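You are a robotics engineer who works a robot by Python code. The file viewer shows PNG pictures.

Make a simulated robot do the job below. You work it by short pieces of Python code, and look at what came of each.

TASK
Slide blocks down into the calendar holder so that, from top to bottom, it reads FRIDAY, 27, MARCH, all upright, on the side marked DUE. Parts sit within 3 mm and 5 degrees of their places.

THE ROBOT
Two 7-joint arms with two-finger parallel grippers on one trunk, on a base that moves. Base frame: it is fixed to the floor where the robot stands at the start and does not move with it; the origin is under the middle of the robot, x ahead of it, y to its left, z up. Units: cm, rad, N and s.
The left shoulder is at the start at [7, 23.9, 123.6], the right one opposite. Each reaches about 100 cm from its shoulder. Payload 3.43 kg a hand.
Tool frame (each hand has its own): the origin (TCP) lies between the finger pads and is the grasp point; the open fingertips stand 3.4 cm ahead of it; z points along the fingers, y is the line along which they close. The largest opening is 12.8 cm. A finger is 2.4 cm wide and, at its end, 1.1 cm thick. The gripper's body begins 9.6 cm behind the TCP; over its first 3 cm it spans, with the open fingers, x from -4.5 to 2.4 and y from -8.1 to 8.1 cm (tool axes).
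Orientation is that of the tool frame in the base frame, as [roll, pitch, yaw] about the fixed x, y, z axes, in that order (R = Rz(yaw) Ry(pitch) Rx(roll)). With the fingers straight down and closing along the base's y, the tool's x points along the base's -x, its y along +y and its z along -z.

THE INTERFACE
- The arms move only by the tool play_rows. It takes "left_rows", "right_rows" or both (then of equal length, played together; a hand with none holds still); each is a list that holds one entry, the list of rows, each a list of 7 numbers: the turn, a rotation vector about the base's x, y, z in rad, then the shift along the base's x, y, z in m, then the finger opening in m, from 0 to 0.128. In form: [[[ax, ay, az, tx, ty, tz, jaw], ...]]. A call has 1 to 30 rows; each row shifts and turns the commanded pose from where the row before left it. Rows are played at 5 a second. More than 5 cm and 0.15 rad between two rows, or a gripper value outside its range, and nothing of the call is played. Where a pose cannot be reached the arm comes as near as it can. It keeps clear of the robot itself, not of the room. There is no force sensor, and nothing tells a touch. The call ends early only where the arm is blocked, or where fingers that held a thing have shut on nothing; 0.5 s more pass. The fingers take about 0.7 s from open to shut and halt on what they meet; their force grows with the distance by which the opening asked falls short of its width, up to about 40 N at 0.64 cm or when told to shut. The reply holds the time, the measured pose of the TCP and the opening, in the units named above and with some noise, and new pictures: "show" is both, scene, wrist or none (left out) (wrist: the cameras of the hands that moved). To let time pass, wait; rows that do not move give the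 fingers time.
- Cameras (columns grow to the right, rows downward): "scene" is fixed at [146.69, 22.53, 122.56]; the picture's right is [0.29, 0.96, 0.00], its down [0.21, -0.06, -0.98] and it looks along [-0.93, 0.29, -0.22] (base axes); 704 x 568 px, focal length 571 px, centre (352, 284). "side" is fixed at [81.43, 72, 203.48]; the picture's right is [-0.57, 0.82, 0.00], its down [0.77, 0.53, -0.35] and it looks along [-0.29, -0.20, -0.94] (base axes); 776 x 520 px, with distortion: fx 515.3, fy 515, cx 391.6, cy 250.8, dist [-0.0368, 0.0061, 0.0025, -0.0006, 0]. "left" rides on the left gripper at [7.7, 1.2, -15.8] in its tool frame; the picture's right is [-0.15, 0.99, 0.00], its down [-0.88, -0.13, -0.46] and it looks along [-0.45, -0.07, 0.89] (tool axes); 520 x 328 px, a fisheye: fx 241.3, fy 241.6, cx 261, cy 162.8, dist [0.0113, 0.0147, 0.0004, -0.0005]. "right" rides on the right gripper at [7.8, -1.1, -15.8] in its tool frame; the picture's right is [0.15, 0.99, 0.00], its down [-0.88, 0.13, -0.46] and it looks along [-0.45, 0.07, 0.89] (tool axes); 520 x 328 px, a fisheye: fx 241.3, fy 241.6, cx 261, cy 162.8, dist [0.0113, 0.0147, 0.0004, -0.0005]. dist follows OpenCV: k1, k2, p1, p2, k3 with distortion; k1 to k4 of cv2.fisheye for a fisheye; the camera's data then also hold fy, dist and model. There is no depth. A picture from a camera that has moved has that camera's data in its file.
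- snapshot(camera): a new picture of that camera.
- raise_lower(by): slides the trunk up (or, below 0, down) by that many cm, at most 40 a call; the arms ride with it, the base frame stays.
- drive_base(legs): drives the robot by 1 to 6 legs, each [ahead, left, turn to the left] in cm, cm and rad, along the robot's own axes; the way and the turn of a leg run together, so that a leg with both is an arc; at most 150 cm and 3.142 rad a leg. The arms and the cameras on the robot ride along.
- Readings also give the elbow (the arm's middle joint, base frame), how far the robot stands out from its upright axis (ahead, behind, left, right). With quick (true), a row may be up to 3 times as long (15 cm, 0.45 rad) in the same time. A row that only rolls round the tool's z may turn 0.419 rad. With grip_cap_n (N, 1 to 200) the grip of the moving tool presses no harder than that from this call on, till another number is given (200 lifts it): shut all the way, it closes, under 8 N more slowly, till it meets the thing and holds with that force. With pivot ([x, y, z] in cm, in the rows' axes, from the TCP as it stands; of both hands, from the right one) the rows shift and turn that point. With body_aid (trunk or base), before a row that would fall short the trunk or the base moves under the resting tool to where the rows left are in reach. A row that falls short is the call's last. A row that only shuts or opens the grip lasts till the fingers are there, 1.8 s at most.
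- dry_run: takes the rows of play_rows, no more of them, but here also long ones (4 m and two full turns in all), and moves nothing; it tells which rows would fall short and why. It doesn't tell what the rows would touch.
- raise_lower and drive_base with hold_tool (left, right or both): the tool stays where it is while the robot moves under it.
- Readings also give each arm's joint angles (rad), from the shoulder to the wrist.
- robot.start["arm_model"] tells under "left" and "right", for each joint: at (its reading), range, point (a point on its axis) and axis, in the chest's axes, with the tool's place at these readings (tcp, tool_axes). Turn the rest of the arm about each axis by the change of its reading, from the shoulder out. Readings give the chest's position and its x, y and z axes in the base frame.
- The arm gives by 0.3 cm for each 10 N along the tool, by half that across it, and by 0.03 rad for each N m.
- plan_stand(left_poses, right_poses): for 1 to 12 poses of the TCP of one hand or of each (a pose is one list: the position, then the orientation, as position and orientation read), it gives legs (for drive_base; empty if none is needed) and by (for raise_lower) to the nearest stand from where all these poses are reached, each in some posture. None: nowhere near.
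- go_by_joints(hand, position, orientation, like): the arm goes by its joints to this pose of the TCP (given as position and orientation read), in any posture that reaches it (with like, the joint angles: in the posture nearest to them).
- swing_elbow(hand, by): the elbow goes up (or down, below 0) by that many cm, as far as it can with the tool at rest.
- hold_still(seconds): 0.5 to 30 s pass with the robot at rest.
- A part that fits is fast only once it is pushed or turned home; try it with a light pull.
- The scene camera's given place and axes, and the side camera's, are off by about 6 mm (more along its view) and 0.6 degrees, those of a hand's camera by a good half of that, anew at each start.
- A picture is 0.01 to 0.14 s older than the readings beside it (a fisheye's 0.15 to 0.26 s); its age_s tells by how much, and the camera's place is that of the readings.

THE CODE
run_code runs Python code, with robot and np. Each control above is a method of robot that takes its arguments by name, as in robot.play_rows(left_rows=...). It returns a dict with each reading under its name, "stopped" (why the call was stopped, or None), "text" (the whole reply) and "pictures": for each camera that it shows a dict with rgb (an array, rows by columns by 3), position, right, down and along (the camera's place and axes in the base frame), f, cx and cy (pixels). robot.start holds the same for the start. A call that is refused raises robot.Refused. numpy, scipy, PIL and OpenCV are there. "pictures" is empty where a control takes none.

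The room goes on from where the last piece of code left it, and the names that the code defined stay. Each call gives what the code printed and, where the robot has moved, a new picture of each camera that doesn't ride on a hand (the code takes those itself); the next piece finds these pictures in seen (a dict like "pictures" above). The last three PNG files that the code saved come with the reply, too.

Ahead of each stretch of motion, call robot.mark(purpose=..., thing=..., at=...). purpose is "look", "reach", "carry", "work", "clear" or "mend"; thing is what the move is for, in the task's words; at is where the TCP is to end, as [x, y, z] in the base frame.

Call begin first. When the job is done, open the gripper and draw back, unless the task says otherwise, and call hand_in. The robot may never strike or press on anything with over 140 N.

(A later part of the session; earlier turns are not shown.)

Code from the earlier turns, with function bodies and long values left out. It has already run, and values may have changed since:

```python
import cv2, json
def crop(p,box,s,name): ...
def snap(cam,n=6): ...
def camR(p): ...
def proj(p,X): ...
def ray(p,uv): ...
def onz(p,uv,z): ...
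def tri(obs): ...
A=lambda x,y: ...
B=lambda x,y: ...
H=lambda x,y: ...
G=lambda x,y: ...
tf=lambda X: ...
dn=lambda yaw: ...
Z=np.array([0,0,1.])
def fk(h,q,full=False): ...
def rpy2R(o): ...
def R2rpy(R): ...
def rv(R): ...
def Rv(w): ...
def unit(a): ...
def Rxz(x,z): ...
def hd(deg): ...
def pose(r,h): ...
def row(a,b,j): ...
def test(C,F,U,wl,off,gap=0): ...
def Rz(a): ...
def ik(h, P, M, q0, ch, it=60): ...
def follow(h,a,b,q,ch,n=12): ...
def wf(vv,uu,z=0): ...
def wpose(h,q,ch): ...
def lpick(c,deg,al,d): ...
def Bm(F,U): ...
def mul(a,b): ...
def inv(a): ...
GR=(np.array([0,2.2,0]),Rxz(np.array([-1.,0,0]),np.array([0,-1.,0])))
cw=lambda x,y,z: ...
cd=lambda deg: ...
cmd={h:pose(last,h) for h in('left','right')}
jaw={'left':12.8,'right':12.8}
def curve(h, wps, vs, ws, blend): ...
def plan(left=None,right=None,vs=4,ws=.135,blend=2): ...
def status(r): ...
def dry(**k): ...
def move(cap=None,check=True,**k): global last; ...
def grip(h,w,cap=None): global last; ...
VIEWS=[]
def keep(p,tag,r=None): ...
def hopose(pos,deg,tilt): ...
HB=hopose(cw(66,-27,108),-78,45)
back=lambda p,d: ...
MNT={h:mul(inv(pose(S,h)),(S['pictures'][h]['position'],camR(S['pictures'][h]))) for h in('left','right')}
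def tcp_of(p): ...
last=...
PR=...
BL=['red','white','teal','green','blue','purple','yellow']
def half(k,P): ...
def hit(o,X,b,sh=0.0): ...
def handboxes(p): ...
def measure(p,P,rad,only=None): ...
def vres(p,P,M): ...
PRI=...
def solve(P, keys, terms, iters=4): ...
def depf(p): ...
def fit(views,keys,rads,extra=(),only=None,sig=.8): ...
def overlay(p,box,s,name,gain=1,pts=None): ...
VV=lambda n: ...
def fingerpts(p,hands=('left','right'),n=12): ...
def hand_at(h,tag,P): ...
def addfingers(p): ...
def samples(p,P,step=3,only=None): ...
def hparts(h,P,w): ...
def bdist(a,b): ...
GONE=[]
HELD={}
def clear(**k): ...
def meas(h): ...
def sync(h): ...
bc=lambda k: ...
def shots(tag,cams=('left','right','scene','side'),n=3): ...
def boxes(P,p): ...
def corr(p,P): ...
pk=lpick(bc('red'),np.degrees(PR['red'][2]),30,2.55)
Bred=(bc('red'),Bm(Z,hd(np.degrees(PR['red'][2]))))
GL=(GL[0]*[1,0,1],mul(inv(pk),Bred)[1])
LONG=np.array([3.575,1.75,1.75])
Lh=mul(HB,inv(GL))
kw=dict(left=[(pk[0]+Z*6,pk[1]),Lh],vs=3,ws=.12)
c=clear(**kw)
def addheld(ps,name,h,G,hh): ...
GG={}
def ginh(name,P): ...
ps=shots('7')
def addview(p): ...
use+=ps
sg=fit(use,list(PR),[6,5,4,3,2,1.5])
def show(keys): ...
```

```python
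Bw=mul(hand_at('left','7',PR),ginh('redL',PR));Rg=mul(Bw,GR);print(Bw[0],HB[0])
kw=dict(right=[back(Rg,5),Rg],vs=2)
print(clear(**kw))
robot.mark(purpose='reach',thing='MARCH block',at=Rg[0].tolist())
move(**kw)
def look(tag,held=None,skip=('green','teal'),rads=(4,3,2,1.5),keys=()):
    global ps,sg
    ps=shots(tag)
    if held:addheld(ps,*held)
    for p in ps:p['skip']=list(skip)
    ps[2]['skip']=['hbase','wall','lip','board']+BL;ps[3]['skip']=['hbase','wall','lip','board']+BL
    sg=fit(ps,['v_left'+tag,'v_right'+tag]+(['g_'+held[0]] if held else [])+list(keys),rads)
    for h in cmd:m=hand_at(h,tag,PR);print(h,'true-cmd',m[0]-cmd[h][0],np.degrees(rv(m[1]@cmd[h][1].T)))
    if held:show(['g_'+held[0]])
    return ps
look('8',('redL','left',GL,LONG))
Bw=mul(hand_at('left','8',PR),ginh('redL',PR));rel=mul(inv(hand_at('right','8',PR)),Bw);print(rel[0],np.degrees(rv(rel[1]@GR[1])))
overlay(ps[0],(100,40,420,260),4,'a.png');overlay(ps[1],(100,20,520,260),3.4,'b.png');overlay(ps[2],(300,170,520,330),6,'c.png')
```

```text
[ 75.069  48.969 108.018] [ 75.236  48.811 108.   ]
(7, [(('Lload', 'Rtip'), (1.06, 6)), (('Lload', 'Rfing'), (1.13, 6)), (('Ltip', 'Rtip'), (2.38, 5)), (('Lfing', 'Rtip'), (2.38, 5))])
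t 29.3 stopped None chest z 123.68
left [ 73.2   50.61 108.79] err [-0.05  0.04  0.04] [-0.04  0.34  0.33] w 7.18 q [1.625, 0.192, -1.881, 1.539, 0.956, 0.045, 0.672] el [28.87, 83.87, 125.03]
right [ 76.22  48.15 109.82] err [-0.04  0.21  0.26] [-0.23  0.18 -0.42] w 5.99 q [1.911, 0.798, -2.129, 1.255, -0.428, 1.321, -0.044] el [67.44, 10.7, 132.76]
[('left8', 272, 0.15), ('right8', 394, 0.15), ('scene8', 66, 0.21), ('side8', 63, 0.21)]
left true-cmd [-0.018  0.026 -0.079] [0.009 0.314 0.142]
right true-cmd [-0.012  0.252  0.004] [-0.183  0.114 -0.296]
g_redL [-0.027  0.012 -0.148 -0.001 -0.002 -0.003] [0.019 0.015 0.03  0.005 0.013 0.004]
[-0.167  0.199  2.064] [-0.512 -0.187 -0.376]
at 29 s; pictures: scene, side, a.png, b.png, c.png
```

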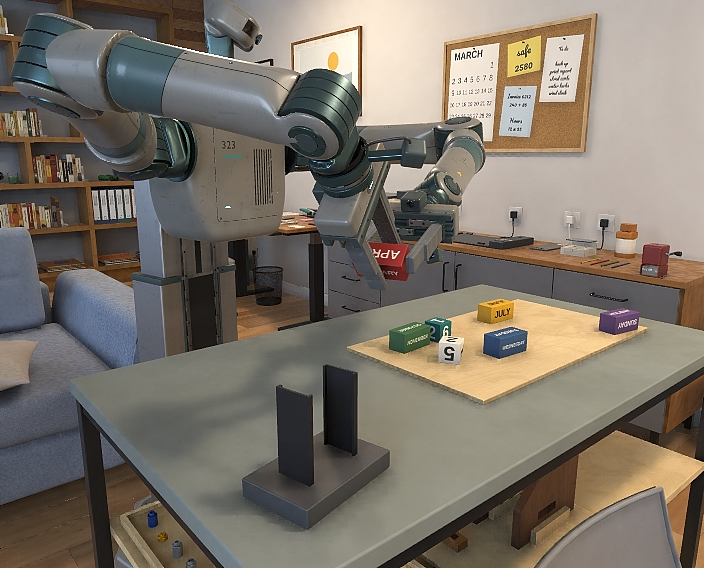

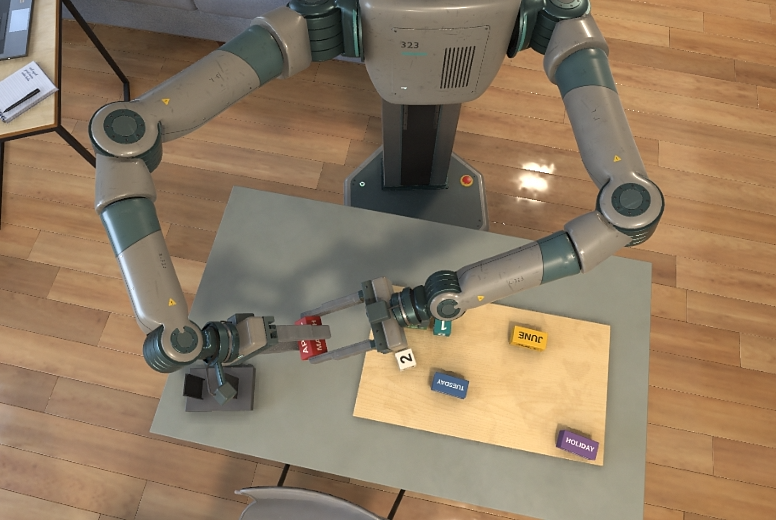

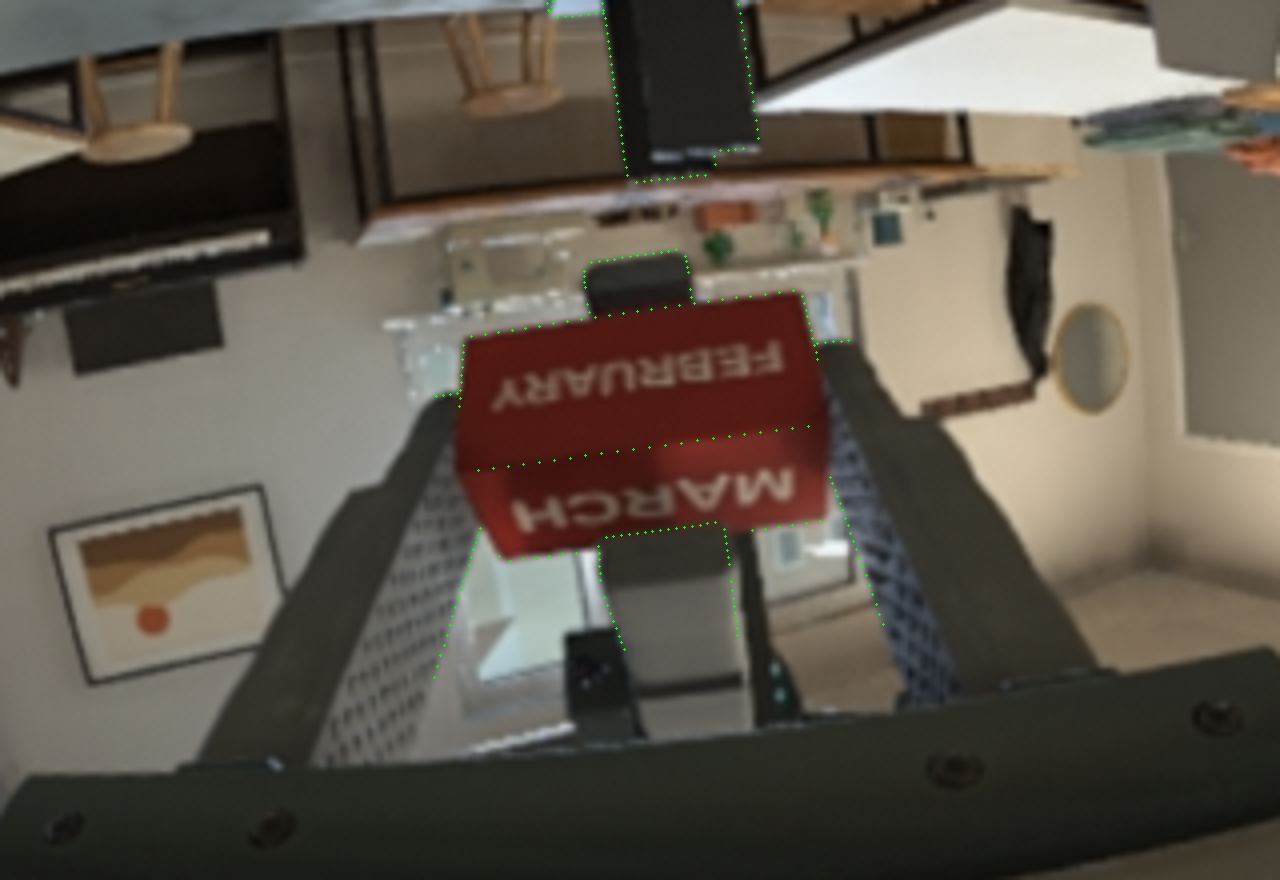

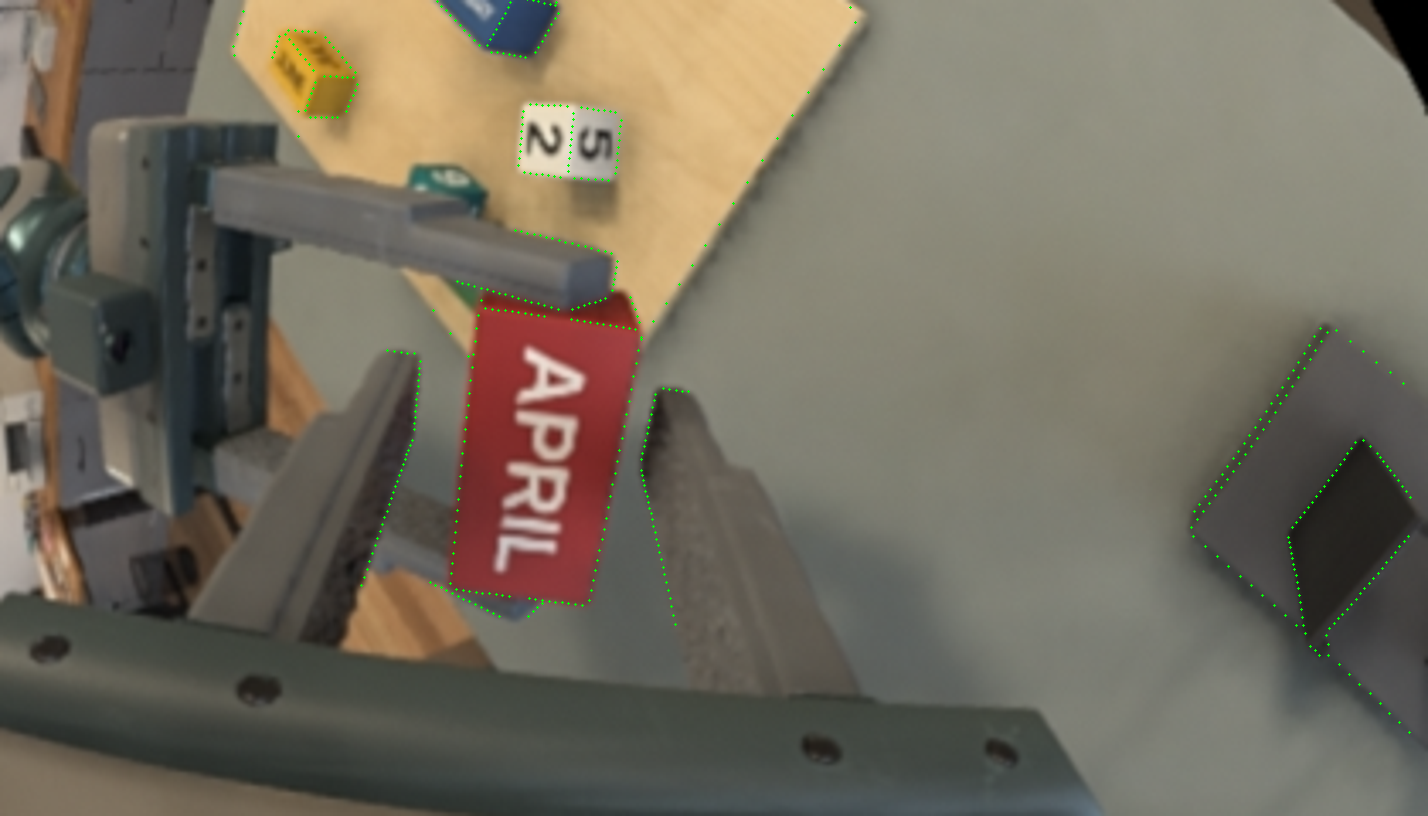

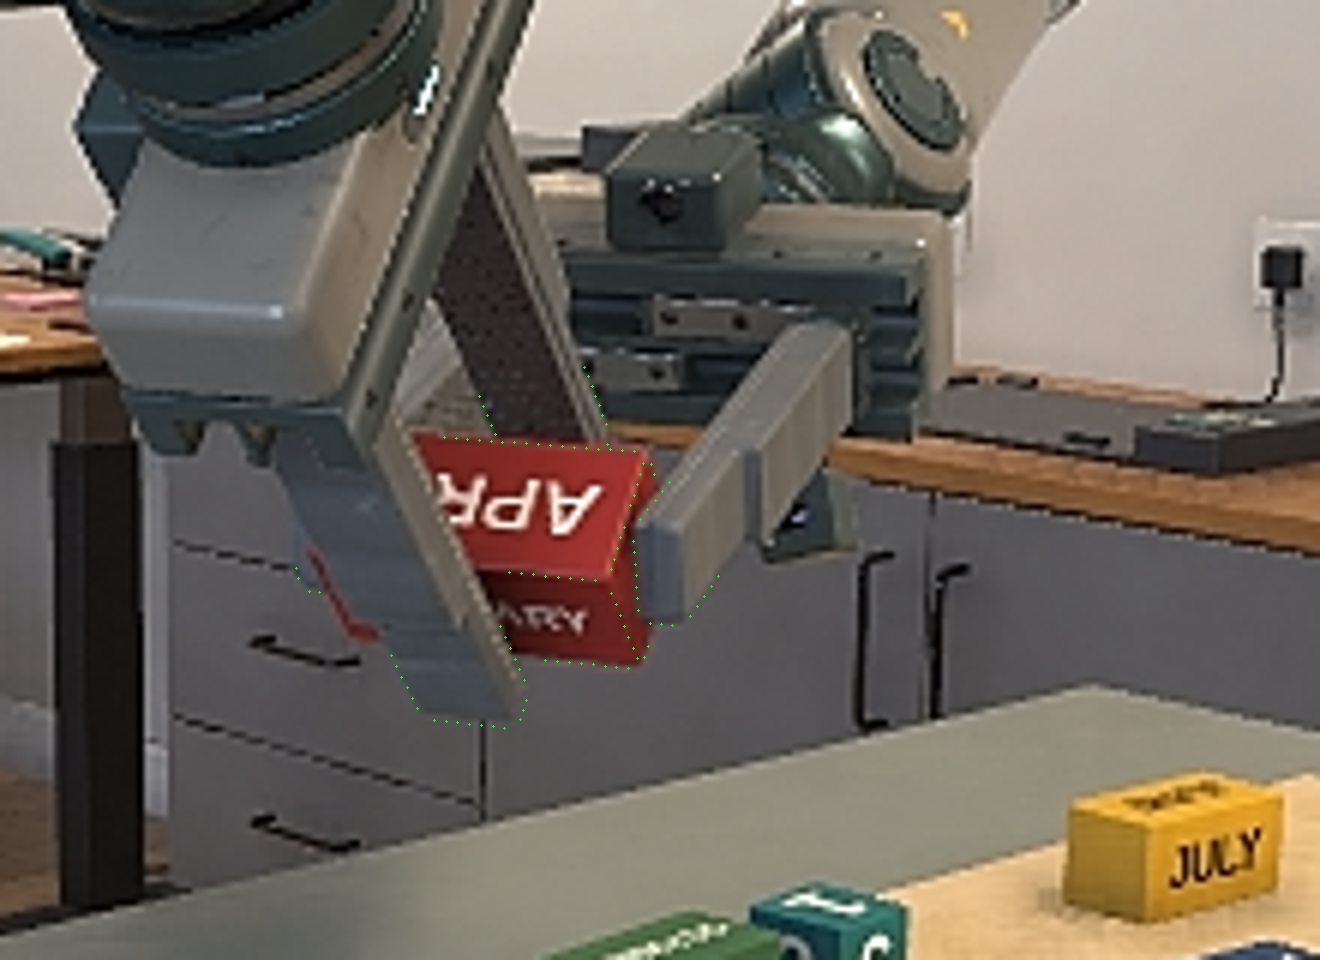

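```python
def closeat(h,target,cap):
    global last
    r=[float(x) for x in row(cmd[h],target,jaw[h])]
    last=robot.play_rows(**{h+'_rows':[[r,[0,0,0,0,0,0,0]]]},grip_cap_n=cap);cmd[h]=target;jaw[h]=0;status(last)
def aim(h,tag,true_target):
    m=hand_at(h,tag,PR);return (true_target[0]-(m[0]-cmd[h][0]),cmd[h][1]@m[1].T@true_target[1])
use+=ps
robot.mark(purpose='reach',thing='MARCH block',at=Rg[0].tolist())
closeat('right',aim('right','8',mul(Bw,GR)),20)
assert 3.2<last['right_width']<3.7
pw=lpick(bc('white'),np.degrees(PR['white'][2])-90,10,2.3);prew=back(pw,7)
robot.mark(purpose='clear',thing='MARCH block',at=back(cmd['left'],6)[0].tolist())
grip('left',9.6)
del HELD['left'];HELD['right']=(inv(GR),LONG,3.5)
kw=dict(left=[(*back(cmd['left'],7),9.6),(*prew,6.0)],vs=3)
print(clear(**kw),dry(**kw))
robot.mark(purpose='reach',thing='digit block 2',at=prew[0].tolist())
move(**kw)
look('9',('redR','right',inv(GR),LONG),skip=())
overlay(ps[0],(0,0,520,328),2.8,'a.png');overlay(ps[1],(100,20,520,260),3.4,'b.png')
```

```text
t 31.4 stopped None chest z 123.68
left [ 73.2   50.61 108.75] err [-0.05  0.04 -0.  ] [-0.11  0.18  0.21] w 7.18 q [1.62, 0.194, -1.878, 1.539, 0.953, 0.044, 0.668] el [28.93, 83.7, 124.76]
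right [ 76.29  47.83 109.74] err [-0.03  0.16  0.22] [-0.13  0.23 -0.31] w 3.53 q [1.911, 0.798, -2.129, 1.251, -0.436, 1.328, -0.051] el [67.44, 10.7, 132.76]
t 32.1 stopped None chest z 123.68
left [ 73.21  50.6  108.77] err [-0.04  0.03  0.02] [-0.11  0.25  0.1 ] w 9.6 q [1.623, 0.192, -1.88, 1.539, 0.955, 0.045, 0.67] el [28.52, 83.62, 124.81]
right [ 76.29  47.93 109.68] err [-0.03  0.26  0.16] [-0.28  0.06 -0.25] w 3.53 q [1.913, 0.798, -2.129, 1.255, -0.44, 1.326, -0.051] el [67.9, 10.56, 132.7]
(13, [(('Ltip', 'Rload'), (1.04, 0)), (('Lfing', 'Rload'), (1.56, 0))]) (13, 'every row is in reach')
t 35.1 stopped None chest z 123.65
left [64.9 65.4 99.7] err [-0.04 -0.12 -0.03] [ 0.05  0.   -0.  ] w 5.97 q [2.08, -0.141, -2.559, 1.306, -0.447, 0.752, 2.569] el [32.58, 70.52, 141.99]
right [ 76.4   47.91 109.62] err [0.08 0.24 0.1 ] [-0.28  0.06 -0.25] w 3.53 q [1.915, 0.796, -2.129, 1.255, -0.438, 1.326, -0.049] el [67.9, 10.56, 132.7]
[('left9', 370, 0.18), ('right9', 369, 0.13), ('scene9', 86, 0.21), ('side9', 53, 0.1)]
left true-cmd [-0.024 -0.246  0.016] [-0.162 -0.104 -0.03 ]
right true-cmd [-0.016  0.206  0.11 ] [-0.333 -0.056 -0.115]
g_redR [ 0.034 -0.     0.106 -0.001  0.001  0.   ] [0.021 0.019 0.041 0.006 0.012 0.005]
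at 35 s; pictures: scene, side, a.png, b.png
```

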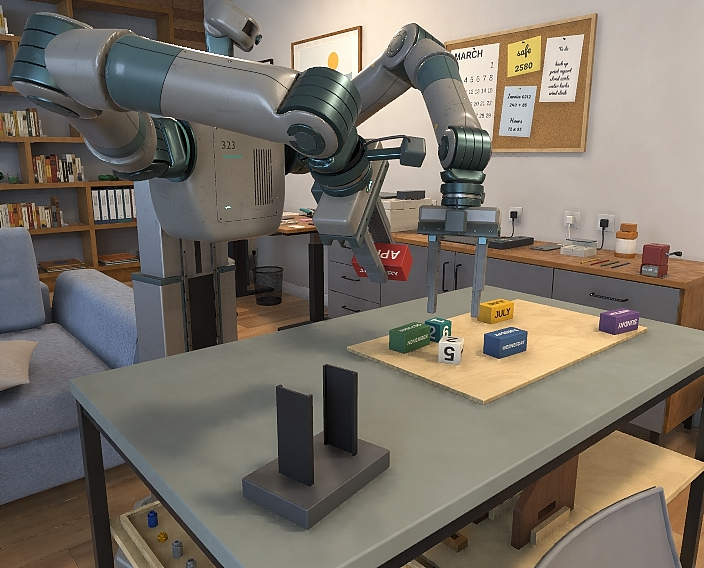

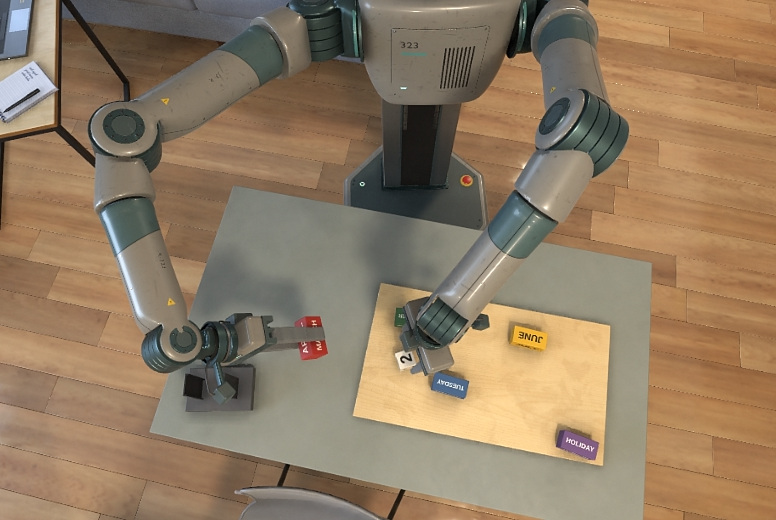

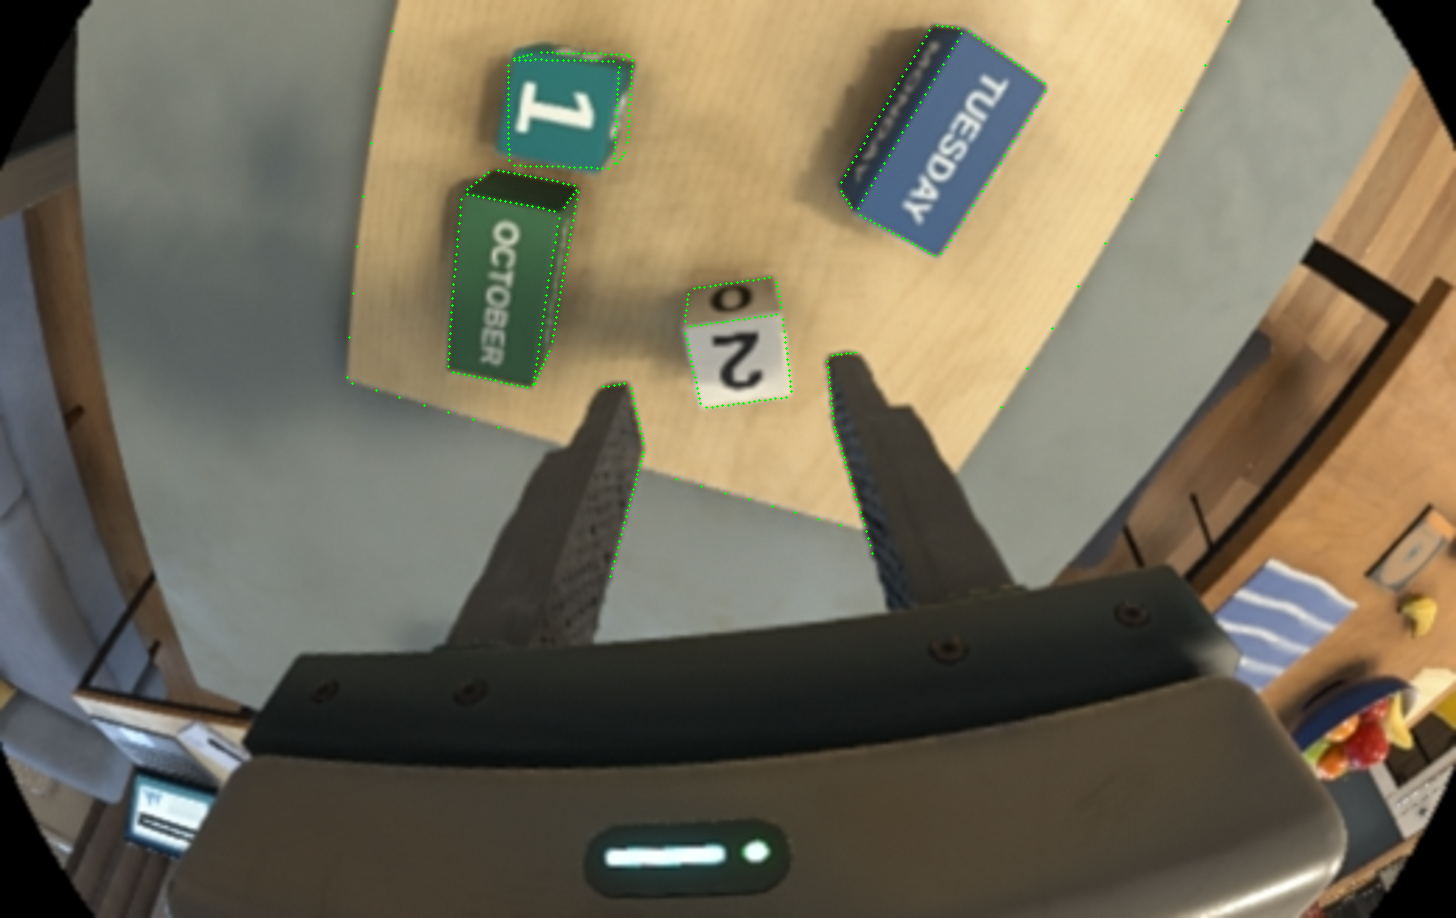

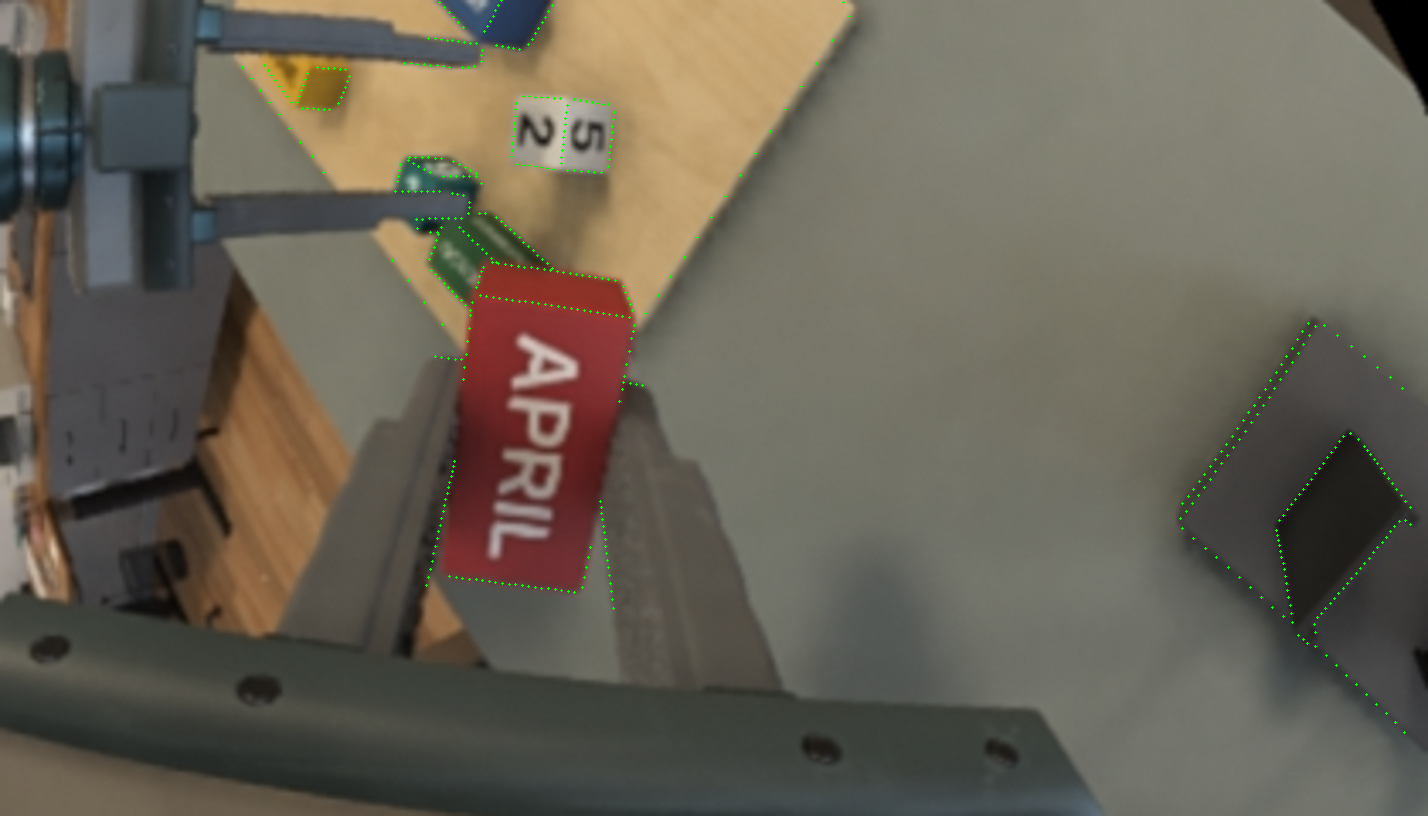

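```python
use+=ps
def slot(z,off=0):
    H=PR['holder'];n=hd(np.degrees(H[2]));return (np.array([H[0],H[1],H[3]+z])+np.cross(Z,n)*off,Bm(-n,Z))
G=ginh('redR',PR);offR=np.array([0,.2,.1])
tg=mul(slot(9.65+1.76+1.0),inv((G[0],inv(GR)[1])));tg=(tg[0]-offR,tg[1])
kw=dict(right=[(tg[0]+Z*2.5,tg[1]),tg],vs=3)
print(clear(**kw))
robot.mark(purpose='carry',thing='MARCH block',at=mul(slot(1.76),inv(G))[0].tolist())
move(**kw)
look('10',('redR','right',inv(GR),LONG),skip=('teal',))
def inslot(tag,name):
    b=mul(hand_at('right',tag,PR),ginh(name,PR));H=PR['holder'];R=Rz(H[2]);s=slot(0)
    print('block in holder (n,a,z)',R.T@(b[0]-s[0]),'rot',np.degrees(R.T@rv(b[1]@s[1].T)));return b
inslot('10','redR')
overlay(ps[1],(130,40,380,250),5.5,'a.png',1.5);overlay(ps[2],(240,300,400,460),7,'b.png',1.3)
```

```text
(15, [(('Rload', 'lip1-1'), (1.12, 14)), (('Rload', 'wall-1'), (1.12, 14)), (('Rload', 'lip-1-1'), (1.12, 14)), (('Rload', 'lip11'), (1.15, 14)), (('Rload', 'lip-11'), (1.15, 14)), (('Rload', 'wall1'), (1.19, 14)), (('Rtip', 'lip-11'), (2.53, 14)), (('Rtip', 'lip-1-1'), (2.53, 14)), (('Rtip', 'lip11'), (2.84, 14))])
t 38.7 stopped None chest z 123.54
left [64.91 65.39 99.69] err [-0.03 -0.13 -0.04] [0.05 0.   0.11] w 5.97 q [2.082, -0.143, -2.559, 1.307, -0.447, 0.754, 2.569] el [32.94, 70.43, 141.64]
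right [ 93.9   35.13 105.05] err [0.18 0.14 0.33] [ 0.17  0.16 -0.22] w 3.53 q [1.895, 0.747, -2.121, 1.007, -1.196, 1.428, -1.388] el [67.99, 12.88, 132.56]
[('left10', 331, 0.15), ('right10', 207, 0.14), ('scene10', 119, 0.16), ('side10', 2, 0.42)]
left true-cmd [-0.069 -0.122 -0.073] [-0.018 -0.022 -0.022]
right true-cmd [0.134 0.211 0.263] [ 0.069  0.053 -0.36 ]
g_redR [0.031 0.002 0.181 0.002 0.005 0.003] [0.017 0.017 0.029 0.005 0.01  0.004]
block in holder (n,a,z) [ 0.117 -0.068 12.497] rot [ 0.387  0.09  -0.511]
at 39 s; pictures: scene, side, a.png, b.png
```

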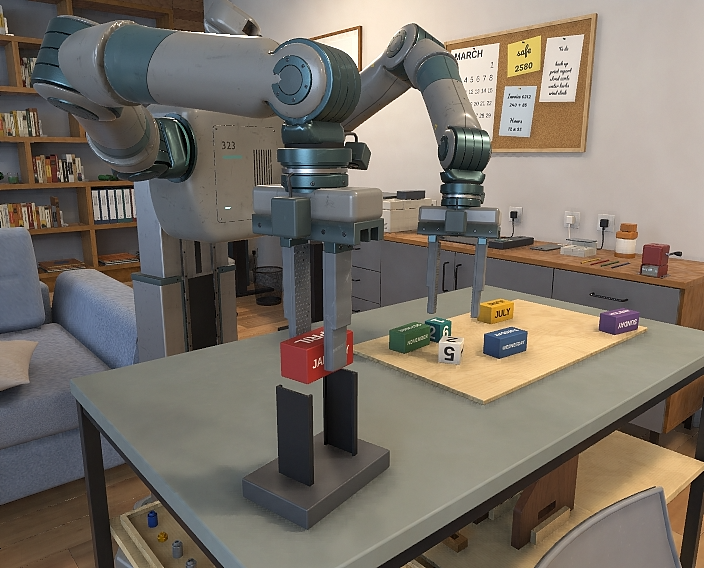

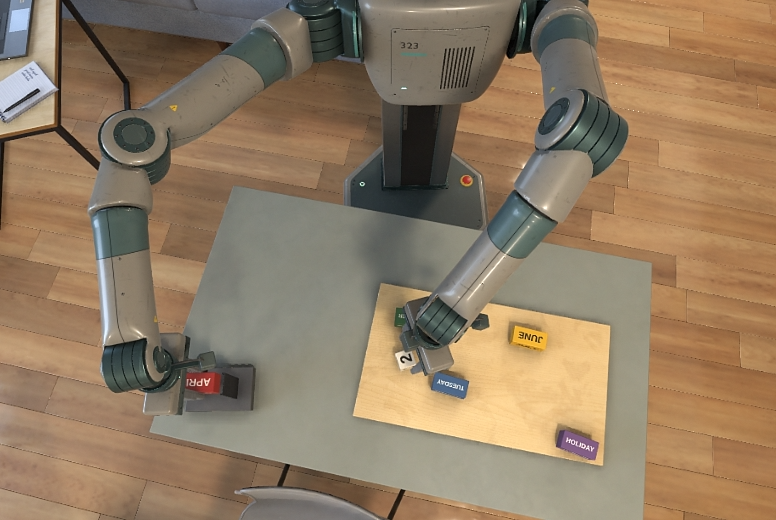

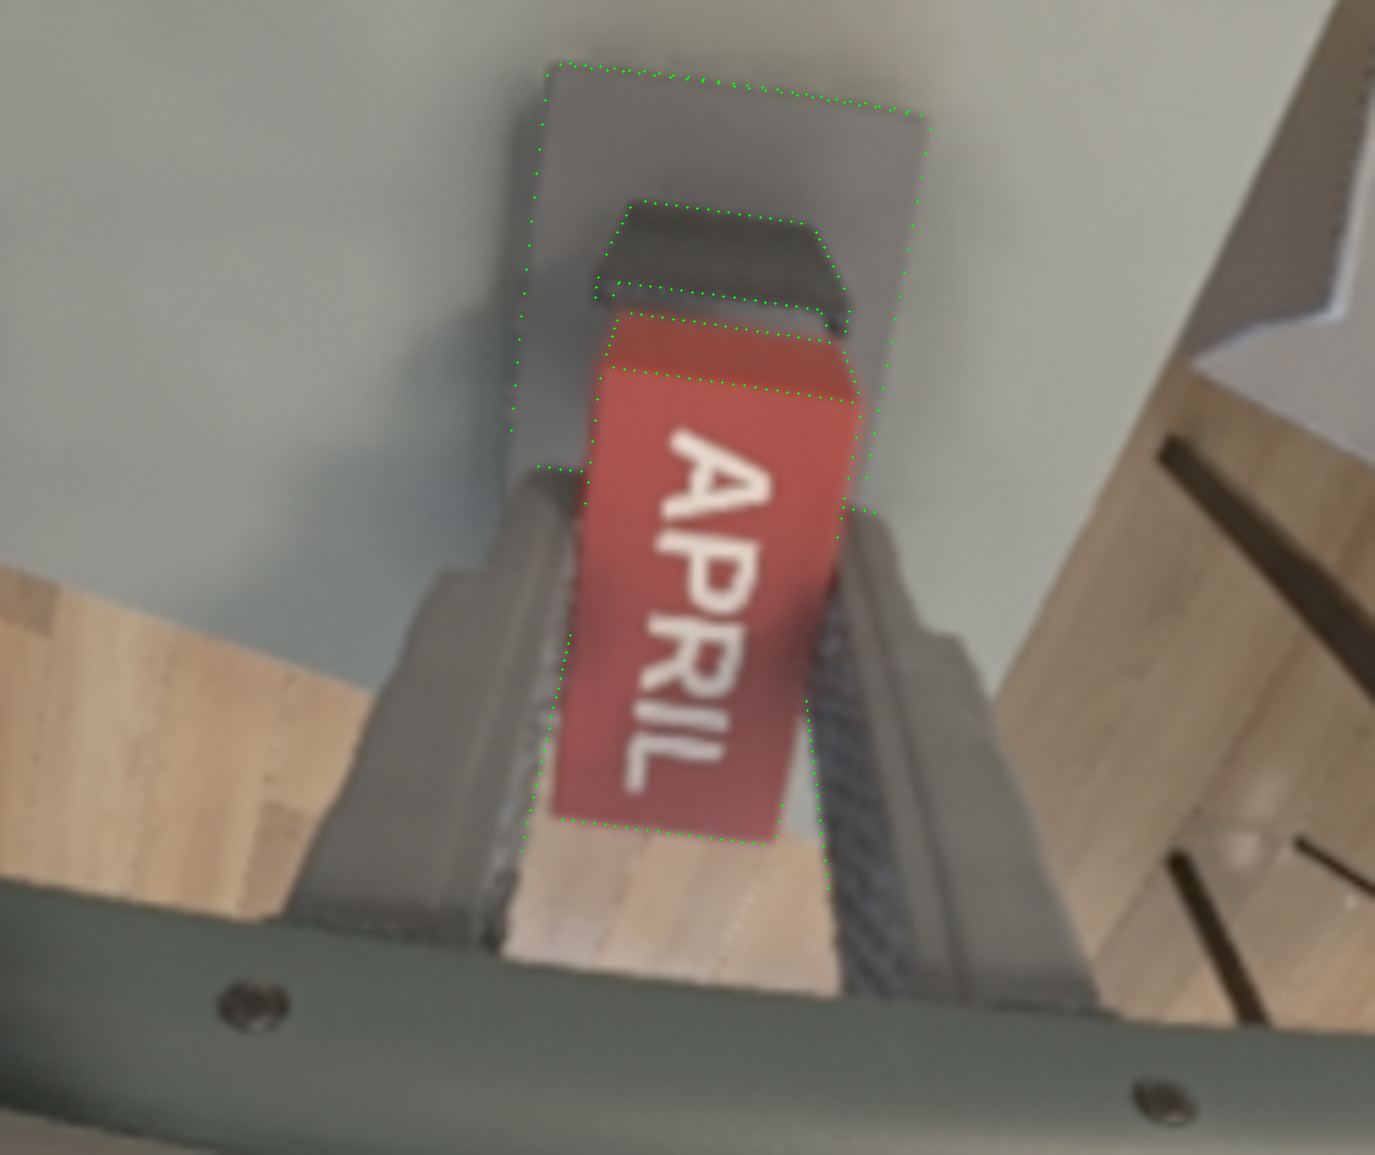

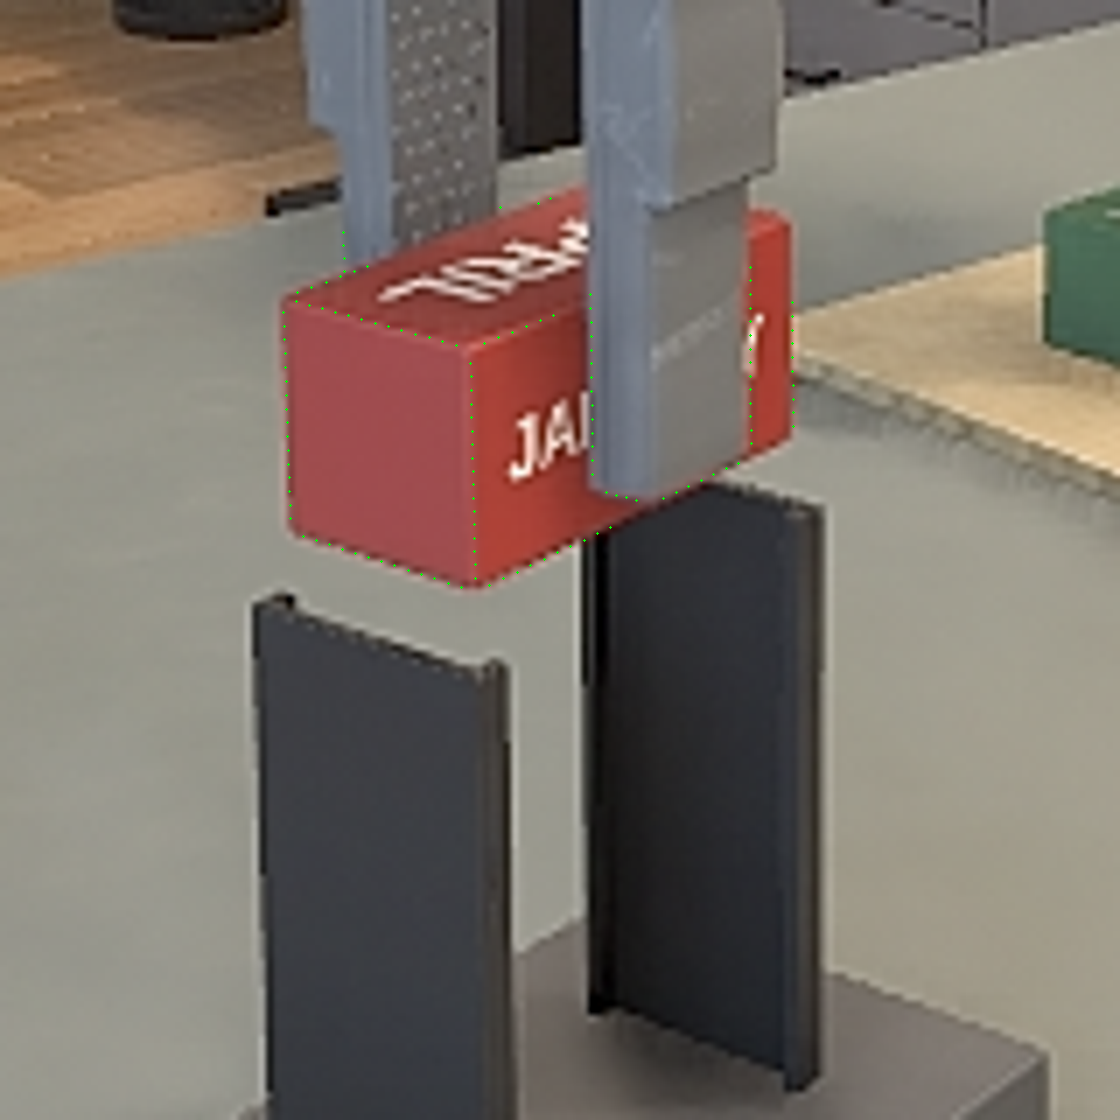

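```python
ps[2]['skip']=['board']+BL;use+=ps[1:3]
PR['teal'][:]=PR['teal_0']+[.48,.17,.006]
sg=fit(use,list(PR),[3,2,1.5]);show(['holder','hdim','size','right','left','scene','g_redR','teal','white','board'])
b=inslot('10','redR')
def toward(b,t,rot=1):
    # new command that takes the true block pose b to t
    Q=Rv(rot*rv(t[1]@b[1].T));return (t[0]+Q@(cmd['right'][0]-b[0]),Q@cmd['right'][1])
move(right=[toward(b,slot(9.65+1.76+.3))],vs=.5,blend=1)
look('11',('redR','right',inv(GR),LONG),skip=());b=inslot('11','redR')
overlay(ps[1],(190,40,330,150),9,'a.png',1.5);ps[2]['skip']=['board']+BL;overlay(ps[2],(260,320,380,420),10,'b.png',1.3)
```

```text
[('scene0', 746, 0.17), ('side0', 536, 0.2), ('left0', 335, 0.11), ('right0', 198, 0.1), ('left1', 263, 0.16), ('right1', 114, 0.16), ('right2', 183, 0.09), ('left3', 572, 0.1), ('right3', 110, 0.1), ('scene1', 39, 0.18), ('scene3', 68, 0.16), ('side1', 31, 0.25), ('side3', 22, 0.31), ('left4', 496, 0.16), ('right4', 262, 0.11), ('left5', 539, 0.1), ('right5', 262, 0.12), ('scene5', 368, 0.16), ('side5', 249, 0.2), ('left6', 542, 0.11), ('scene6', 340, 0.16), ('left7', 259, 0.16), ('right7', 335, 0.11), ('scene7', 439, 0.14), ('side7', 249, 0.16), ('left8', 274, 0.17), ('right8', 399, 0.15), ('scene8', 66, 0.27), ('side8', 61, 0.23), ('left9', 404, 0.15), ('right9', 371, 0.13), ('scene9', 87, 0.22), ('side9', 54, 0.14), ('right10', 209, 0.14), ('scene10', 429, 0.17)]
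holder [93.694 35.275  0.629 90.116] [0.025 0.014 0.002 0.025]
hdim [ 8.868 13.924  2.044  4.206  7.946  9.557  0.23   0.678] [0.022 0.025 0.022 0.016 0.021 0.021 0.017 0.02 ]
size [3.49  7.158 3.508] [0.007 0.012 0.007]
right [ 0.347  0.147 -0.615 -0.004  0.002  0.   ] [0.02  0.023 0.028 0.002 0.002 0.001]
left [ 0.103 -0.037 -0.278  0.    -0.006 -0.004] [0.017 0.024 0.025 0.002 0.002 0.001]
scene [ 0.171  0.419 -0.542 -0.003 -0.002 -0.   ] [0.029 0.041 0.044 0.001 0.    0.   ]
g_redR [0.022 0.006 0.172 0.    0.005 0.   ] [0.014 0.014 0.026 0.005 0.007 0.004]
teal [55.544 67.15   0.494] [0.033 0.027 0.012]
white [66.203 64.541  0.922] [0.024 0.02  0.004]
board [57.75  80.023  0.408 29.68  52.666 88.835] [0.035 0.034 0.001 0.041 0.049 0.025]
block in holder (n,a,z) [ 0.121 -0.071 12.495] rot [ 0.403  0.014 -0.433]
t 39.6 stopped None chest z 123.54
left [64.91 65.4  99.69] err [-0.03 -0.12 -0.04] [0.05 0.   0.11] w 5.97 q [2.08, -0.143, -2.559, 1.306, -0.447, 0.754, 2.569] el [32.94, 70.43, 141.64]
right [ 93.65  35.24 104.28] err [0.08 0.25 0.34] [-0.17  0.14 -0.2 ] w 3.53 q [1.887, 0.749, -2.124, 1.026, -1.208, 1.415, -1.382] el [67.94, 12.88, 132.27]
[('left11', 402, 0.13), ('right11', 216, 0.13), ('scene11', 118, 0.16), ('side11', 4, 0.22)]
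left true-cmd [-0.105 -0.138 -0.057] [ 0.018 -0.01  -0.022]
right true-cmd [0.075 0.249 0.2  ] [-0.177  0.071 -0.167]
g_redR [0.052 0.005 0.137 0.001 0.006 0.003] [0.016 0.016 0.027 0.005 0.009 0.004]
block in holder (n,a,z) [-0.059  0.029 11.683] rot [-0.164  0.2    0.069]
at 40 s; pictures: scene, side, a.png, b.png
```

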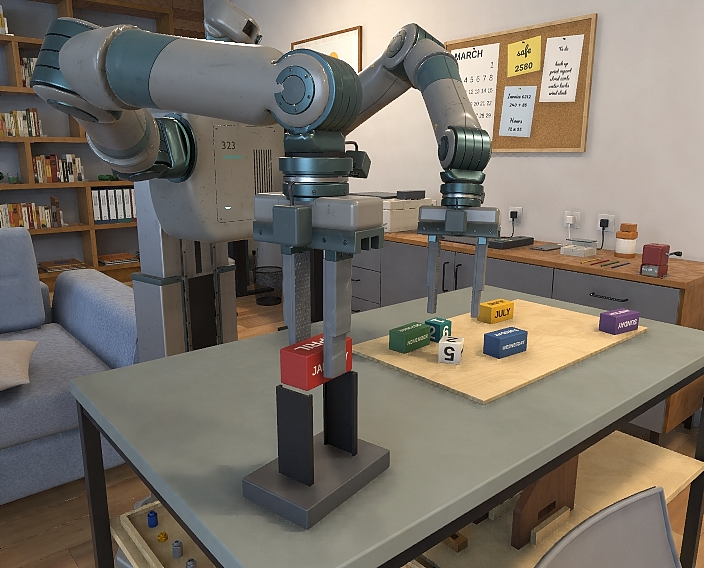

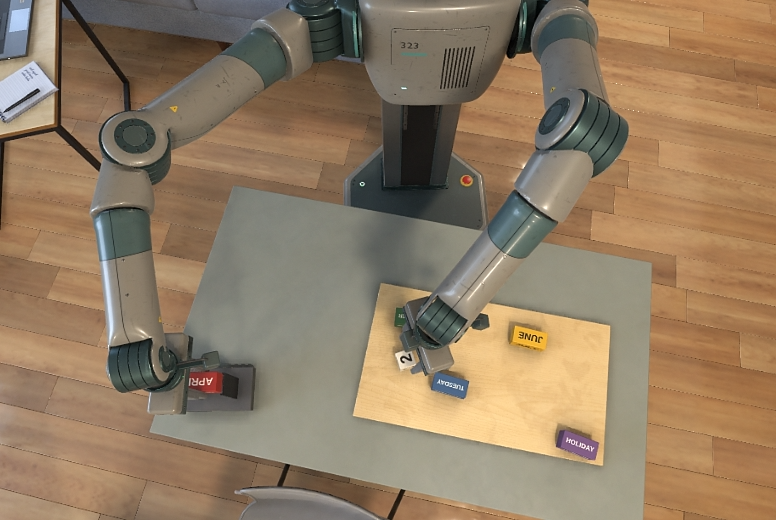

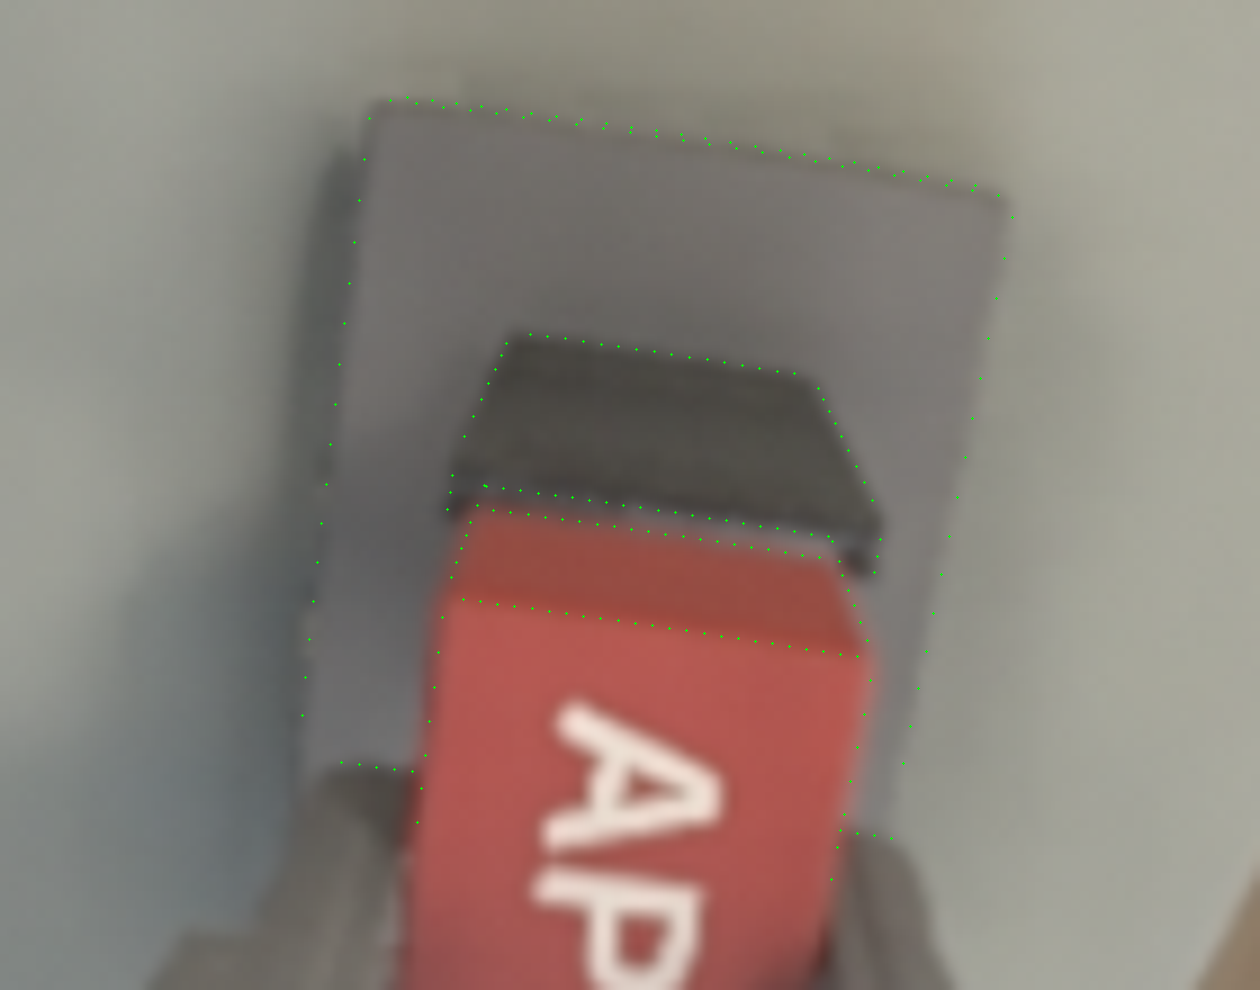

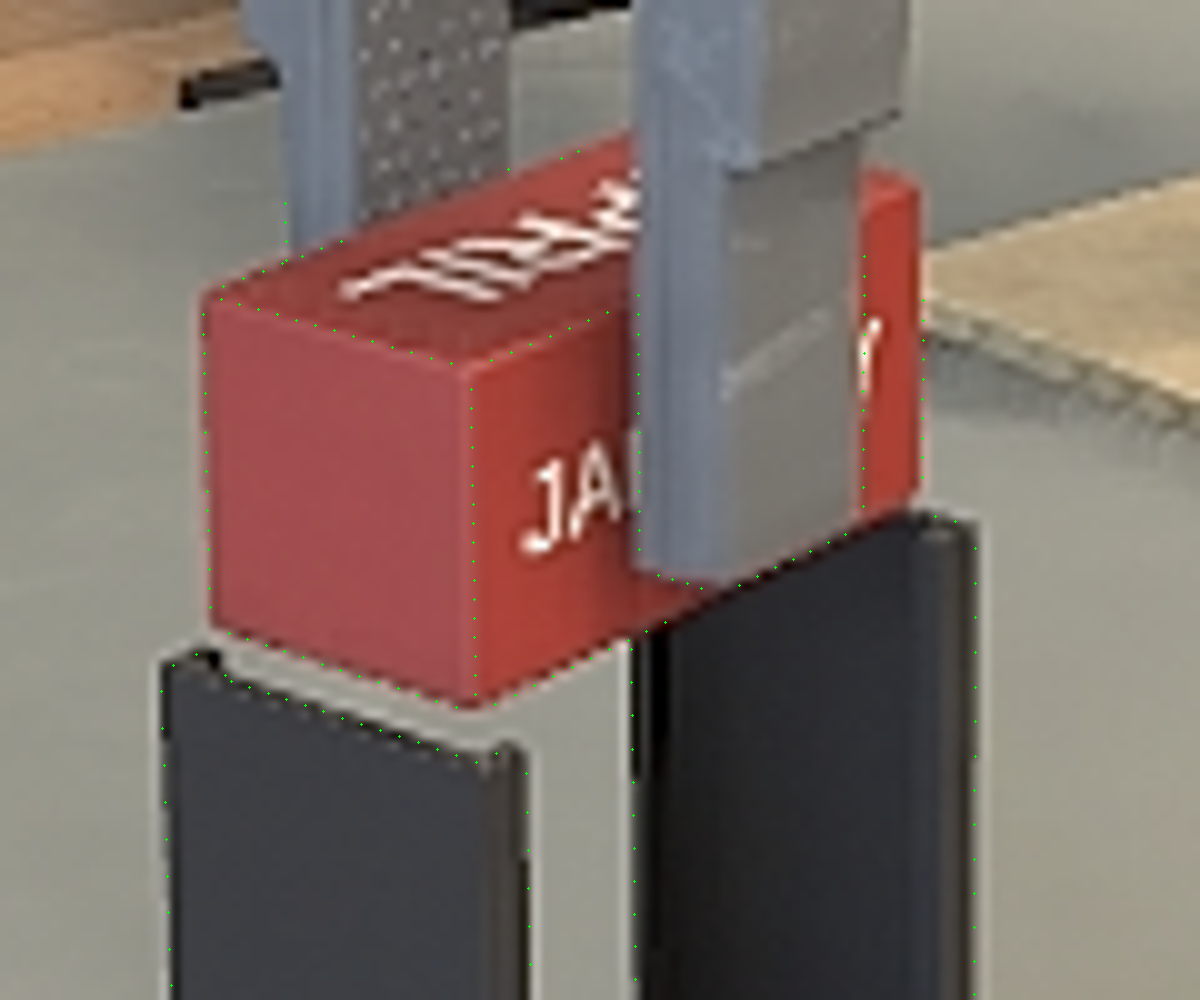

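```python
n=hd(np.degrees(PR['holder'][2]));a_=np.cross(Z,n)
def shift(h,d,**k): return move(**{h:[(cmd[h][0]+d,cmd[h][1])]},**k)
shift('right',-Z*1.0+n*.05,vs=.35,blend=1)
look('12',('redR','right',inv(GR),LONG),skip=());b=inslot('12','redR')
d=Rz(PR['holder'][2]).T@(b[0]-slot(0)[0])
if d[2]<10.85:
    shift('right',-Z*(d[2]-1.76-.35)-n*d[0]*.5-a_*d[1]*.5,vs=1,blend=2)
    look('13',('redR','right',inv(GR),LONG),skip=());b=inslot('13','redR')
overlay(ps[1],(130,40,380,250),5,'a.png',1.5);ps[2]['skip']=['board']+BL;overlay(ps[2],(230,340,400,540),6,'b.png',1.3)
```

```text
t 40.8 stopped None chest z 123.54
left [64.9  65.4  99.69] err [-0.04 -0.12 -0.04] [0.05 0.   0.11] w 5.97 q [2.08, -0.143, -2.559, 1.306, -0.447, 0.754, 2.569] el [32.94, 70.43, 141.64]
right [ 93.81  35.18 103.08] err [0.2  0.16 0.14] [-0.06  0.09 -0.26] w 3.53 q [1.871, 0.75, -2.122, 1.026, -1.211, 1.4, -1.381] el [67.99, 13.23, 131.72]
[('left12', 405, 0.13), ('right12', 220, 0.11), ('scene12', 102, 0.21), ('side12', 3, 0.38)]
left true-cmd [-0.107 -0.132 -0.065] [ 0.021 -0.016 -0.008]
right true-cmd [0.078 0.196 0.11 ] [-0.144  0.053 -0.319]
g_redR [0.077 0.001 0.099 0.001 0.008 0.003] [0.02  0.017 0.034 0.006 0.01  0.004]
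block in holder (n,a,z) [-0.04   0.01  10.631] rot [-0.004  0.182 -0.1  ]
t 43.3 stopped None chest z 123.54
left [64.91 65.41 99.68] err [-0.03 -0.11 -0.05] [0.05 0.   0.11] w 5.97 q [2.082, -0.143, -2.559, 1.307, -0.447, 0.754, 2.569] el [32.94, 70.43, 141.64]
right [93.69 35.12 94.7 ] err [0.06 0.09 0.28] [-0.11  0.05 -0.37] w 3.53 q [1.737, 0.75, -2.11, 1.021, -1.243, 1.278, -1.374] el [68.66, 13.43, 127.26]
[('left13', 404, 0.13), ('right13', 188, 0.15), ('scene13', 60, 0.29), ('side13', 2, 0.55)]
left true-cmd [-0.095 -0.128 -0.068] [ 0.016 -0.002 -0.014]
right true-cmd [0.019 0.215 0.204] [ 0.022  0.139 -0.337]
g_redR [ 0.033  0.007  0.084 -0.    -0.007 -0.   ] [0.055 0.036 0.067 0.006 0.026 0.006]
block in holder (n,a,z) [-0.048  0.019  2.22 ] rot [-0.731  0.086  0.06 ]
at 43 s; pictures: scene, side, a.png, b.png
```

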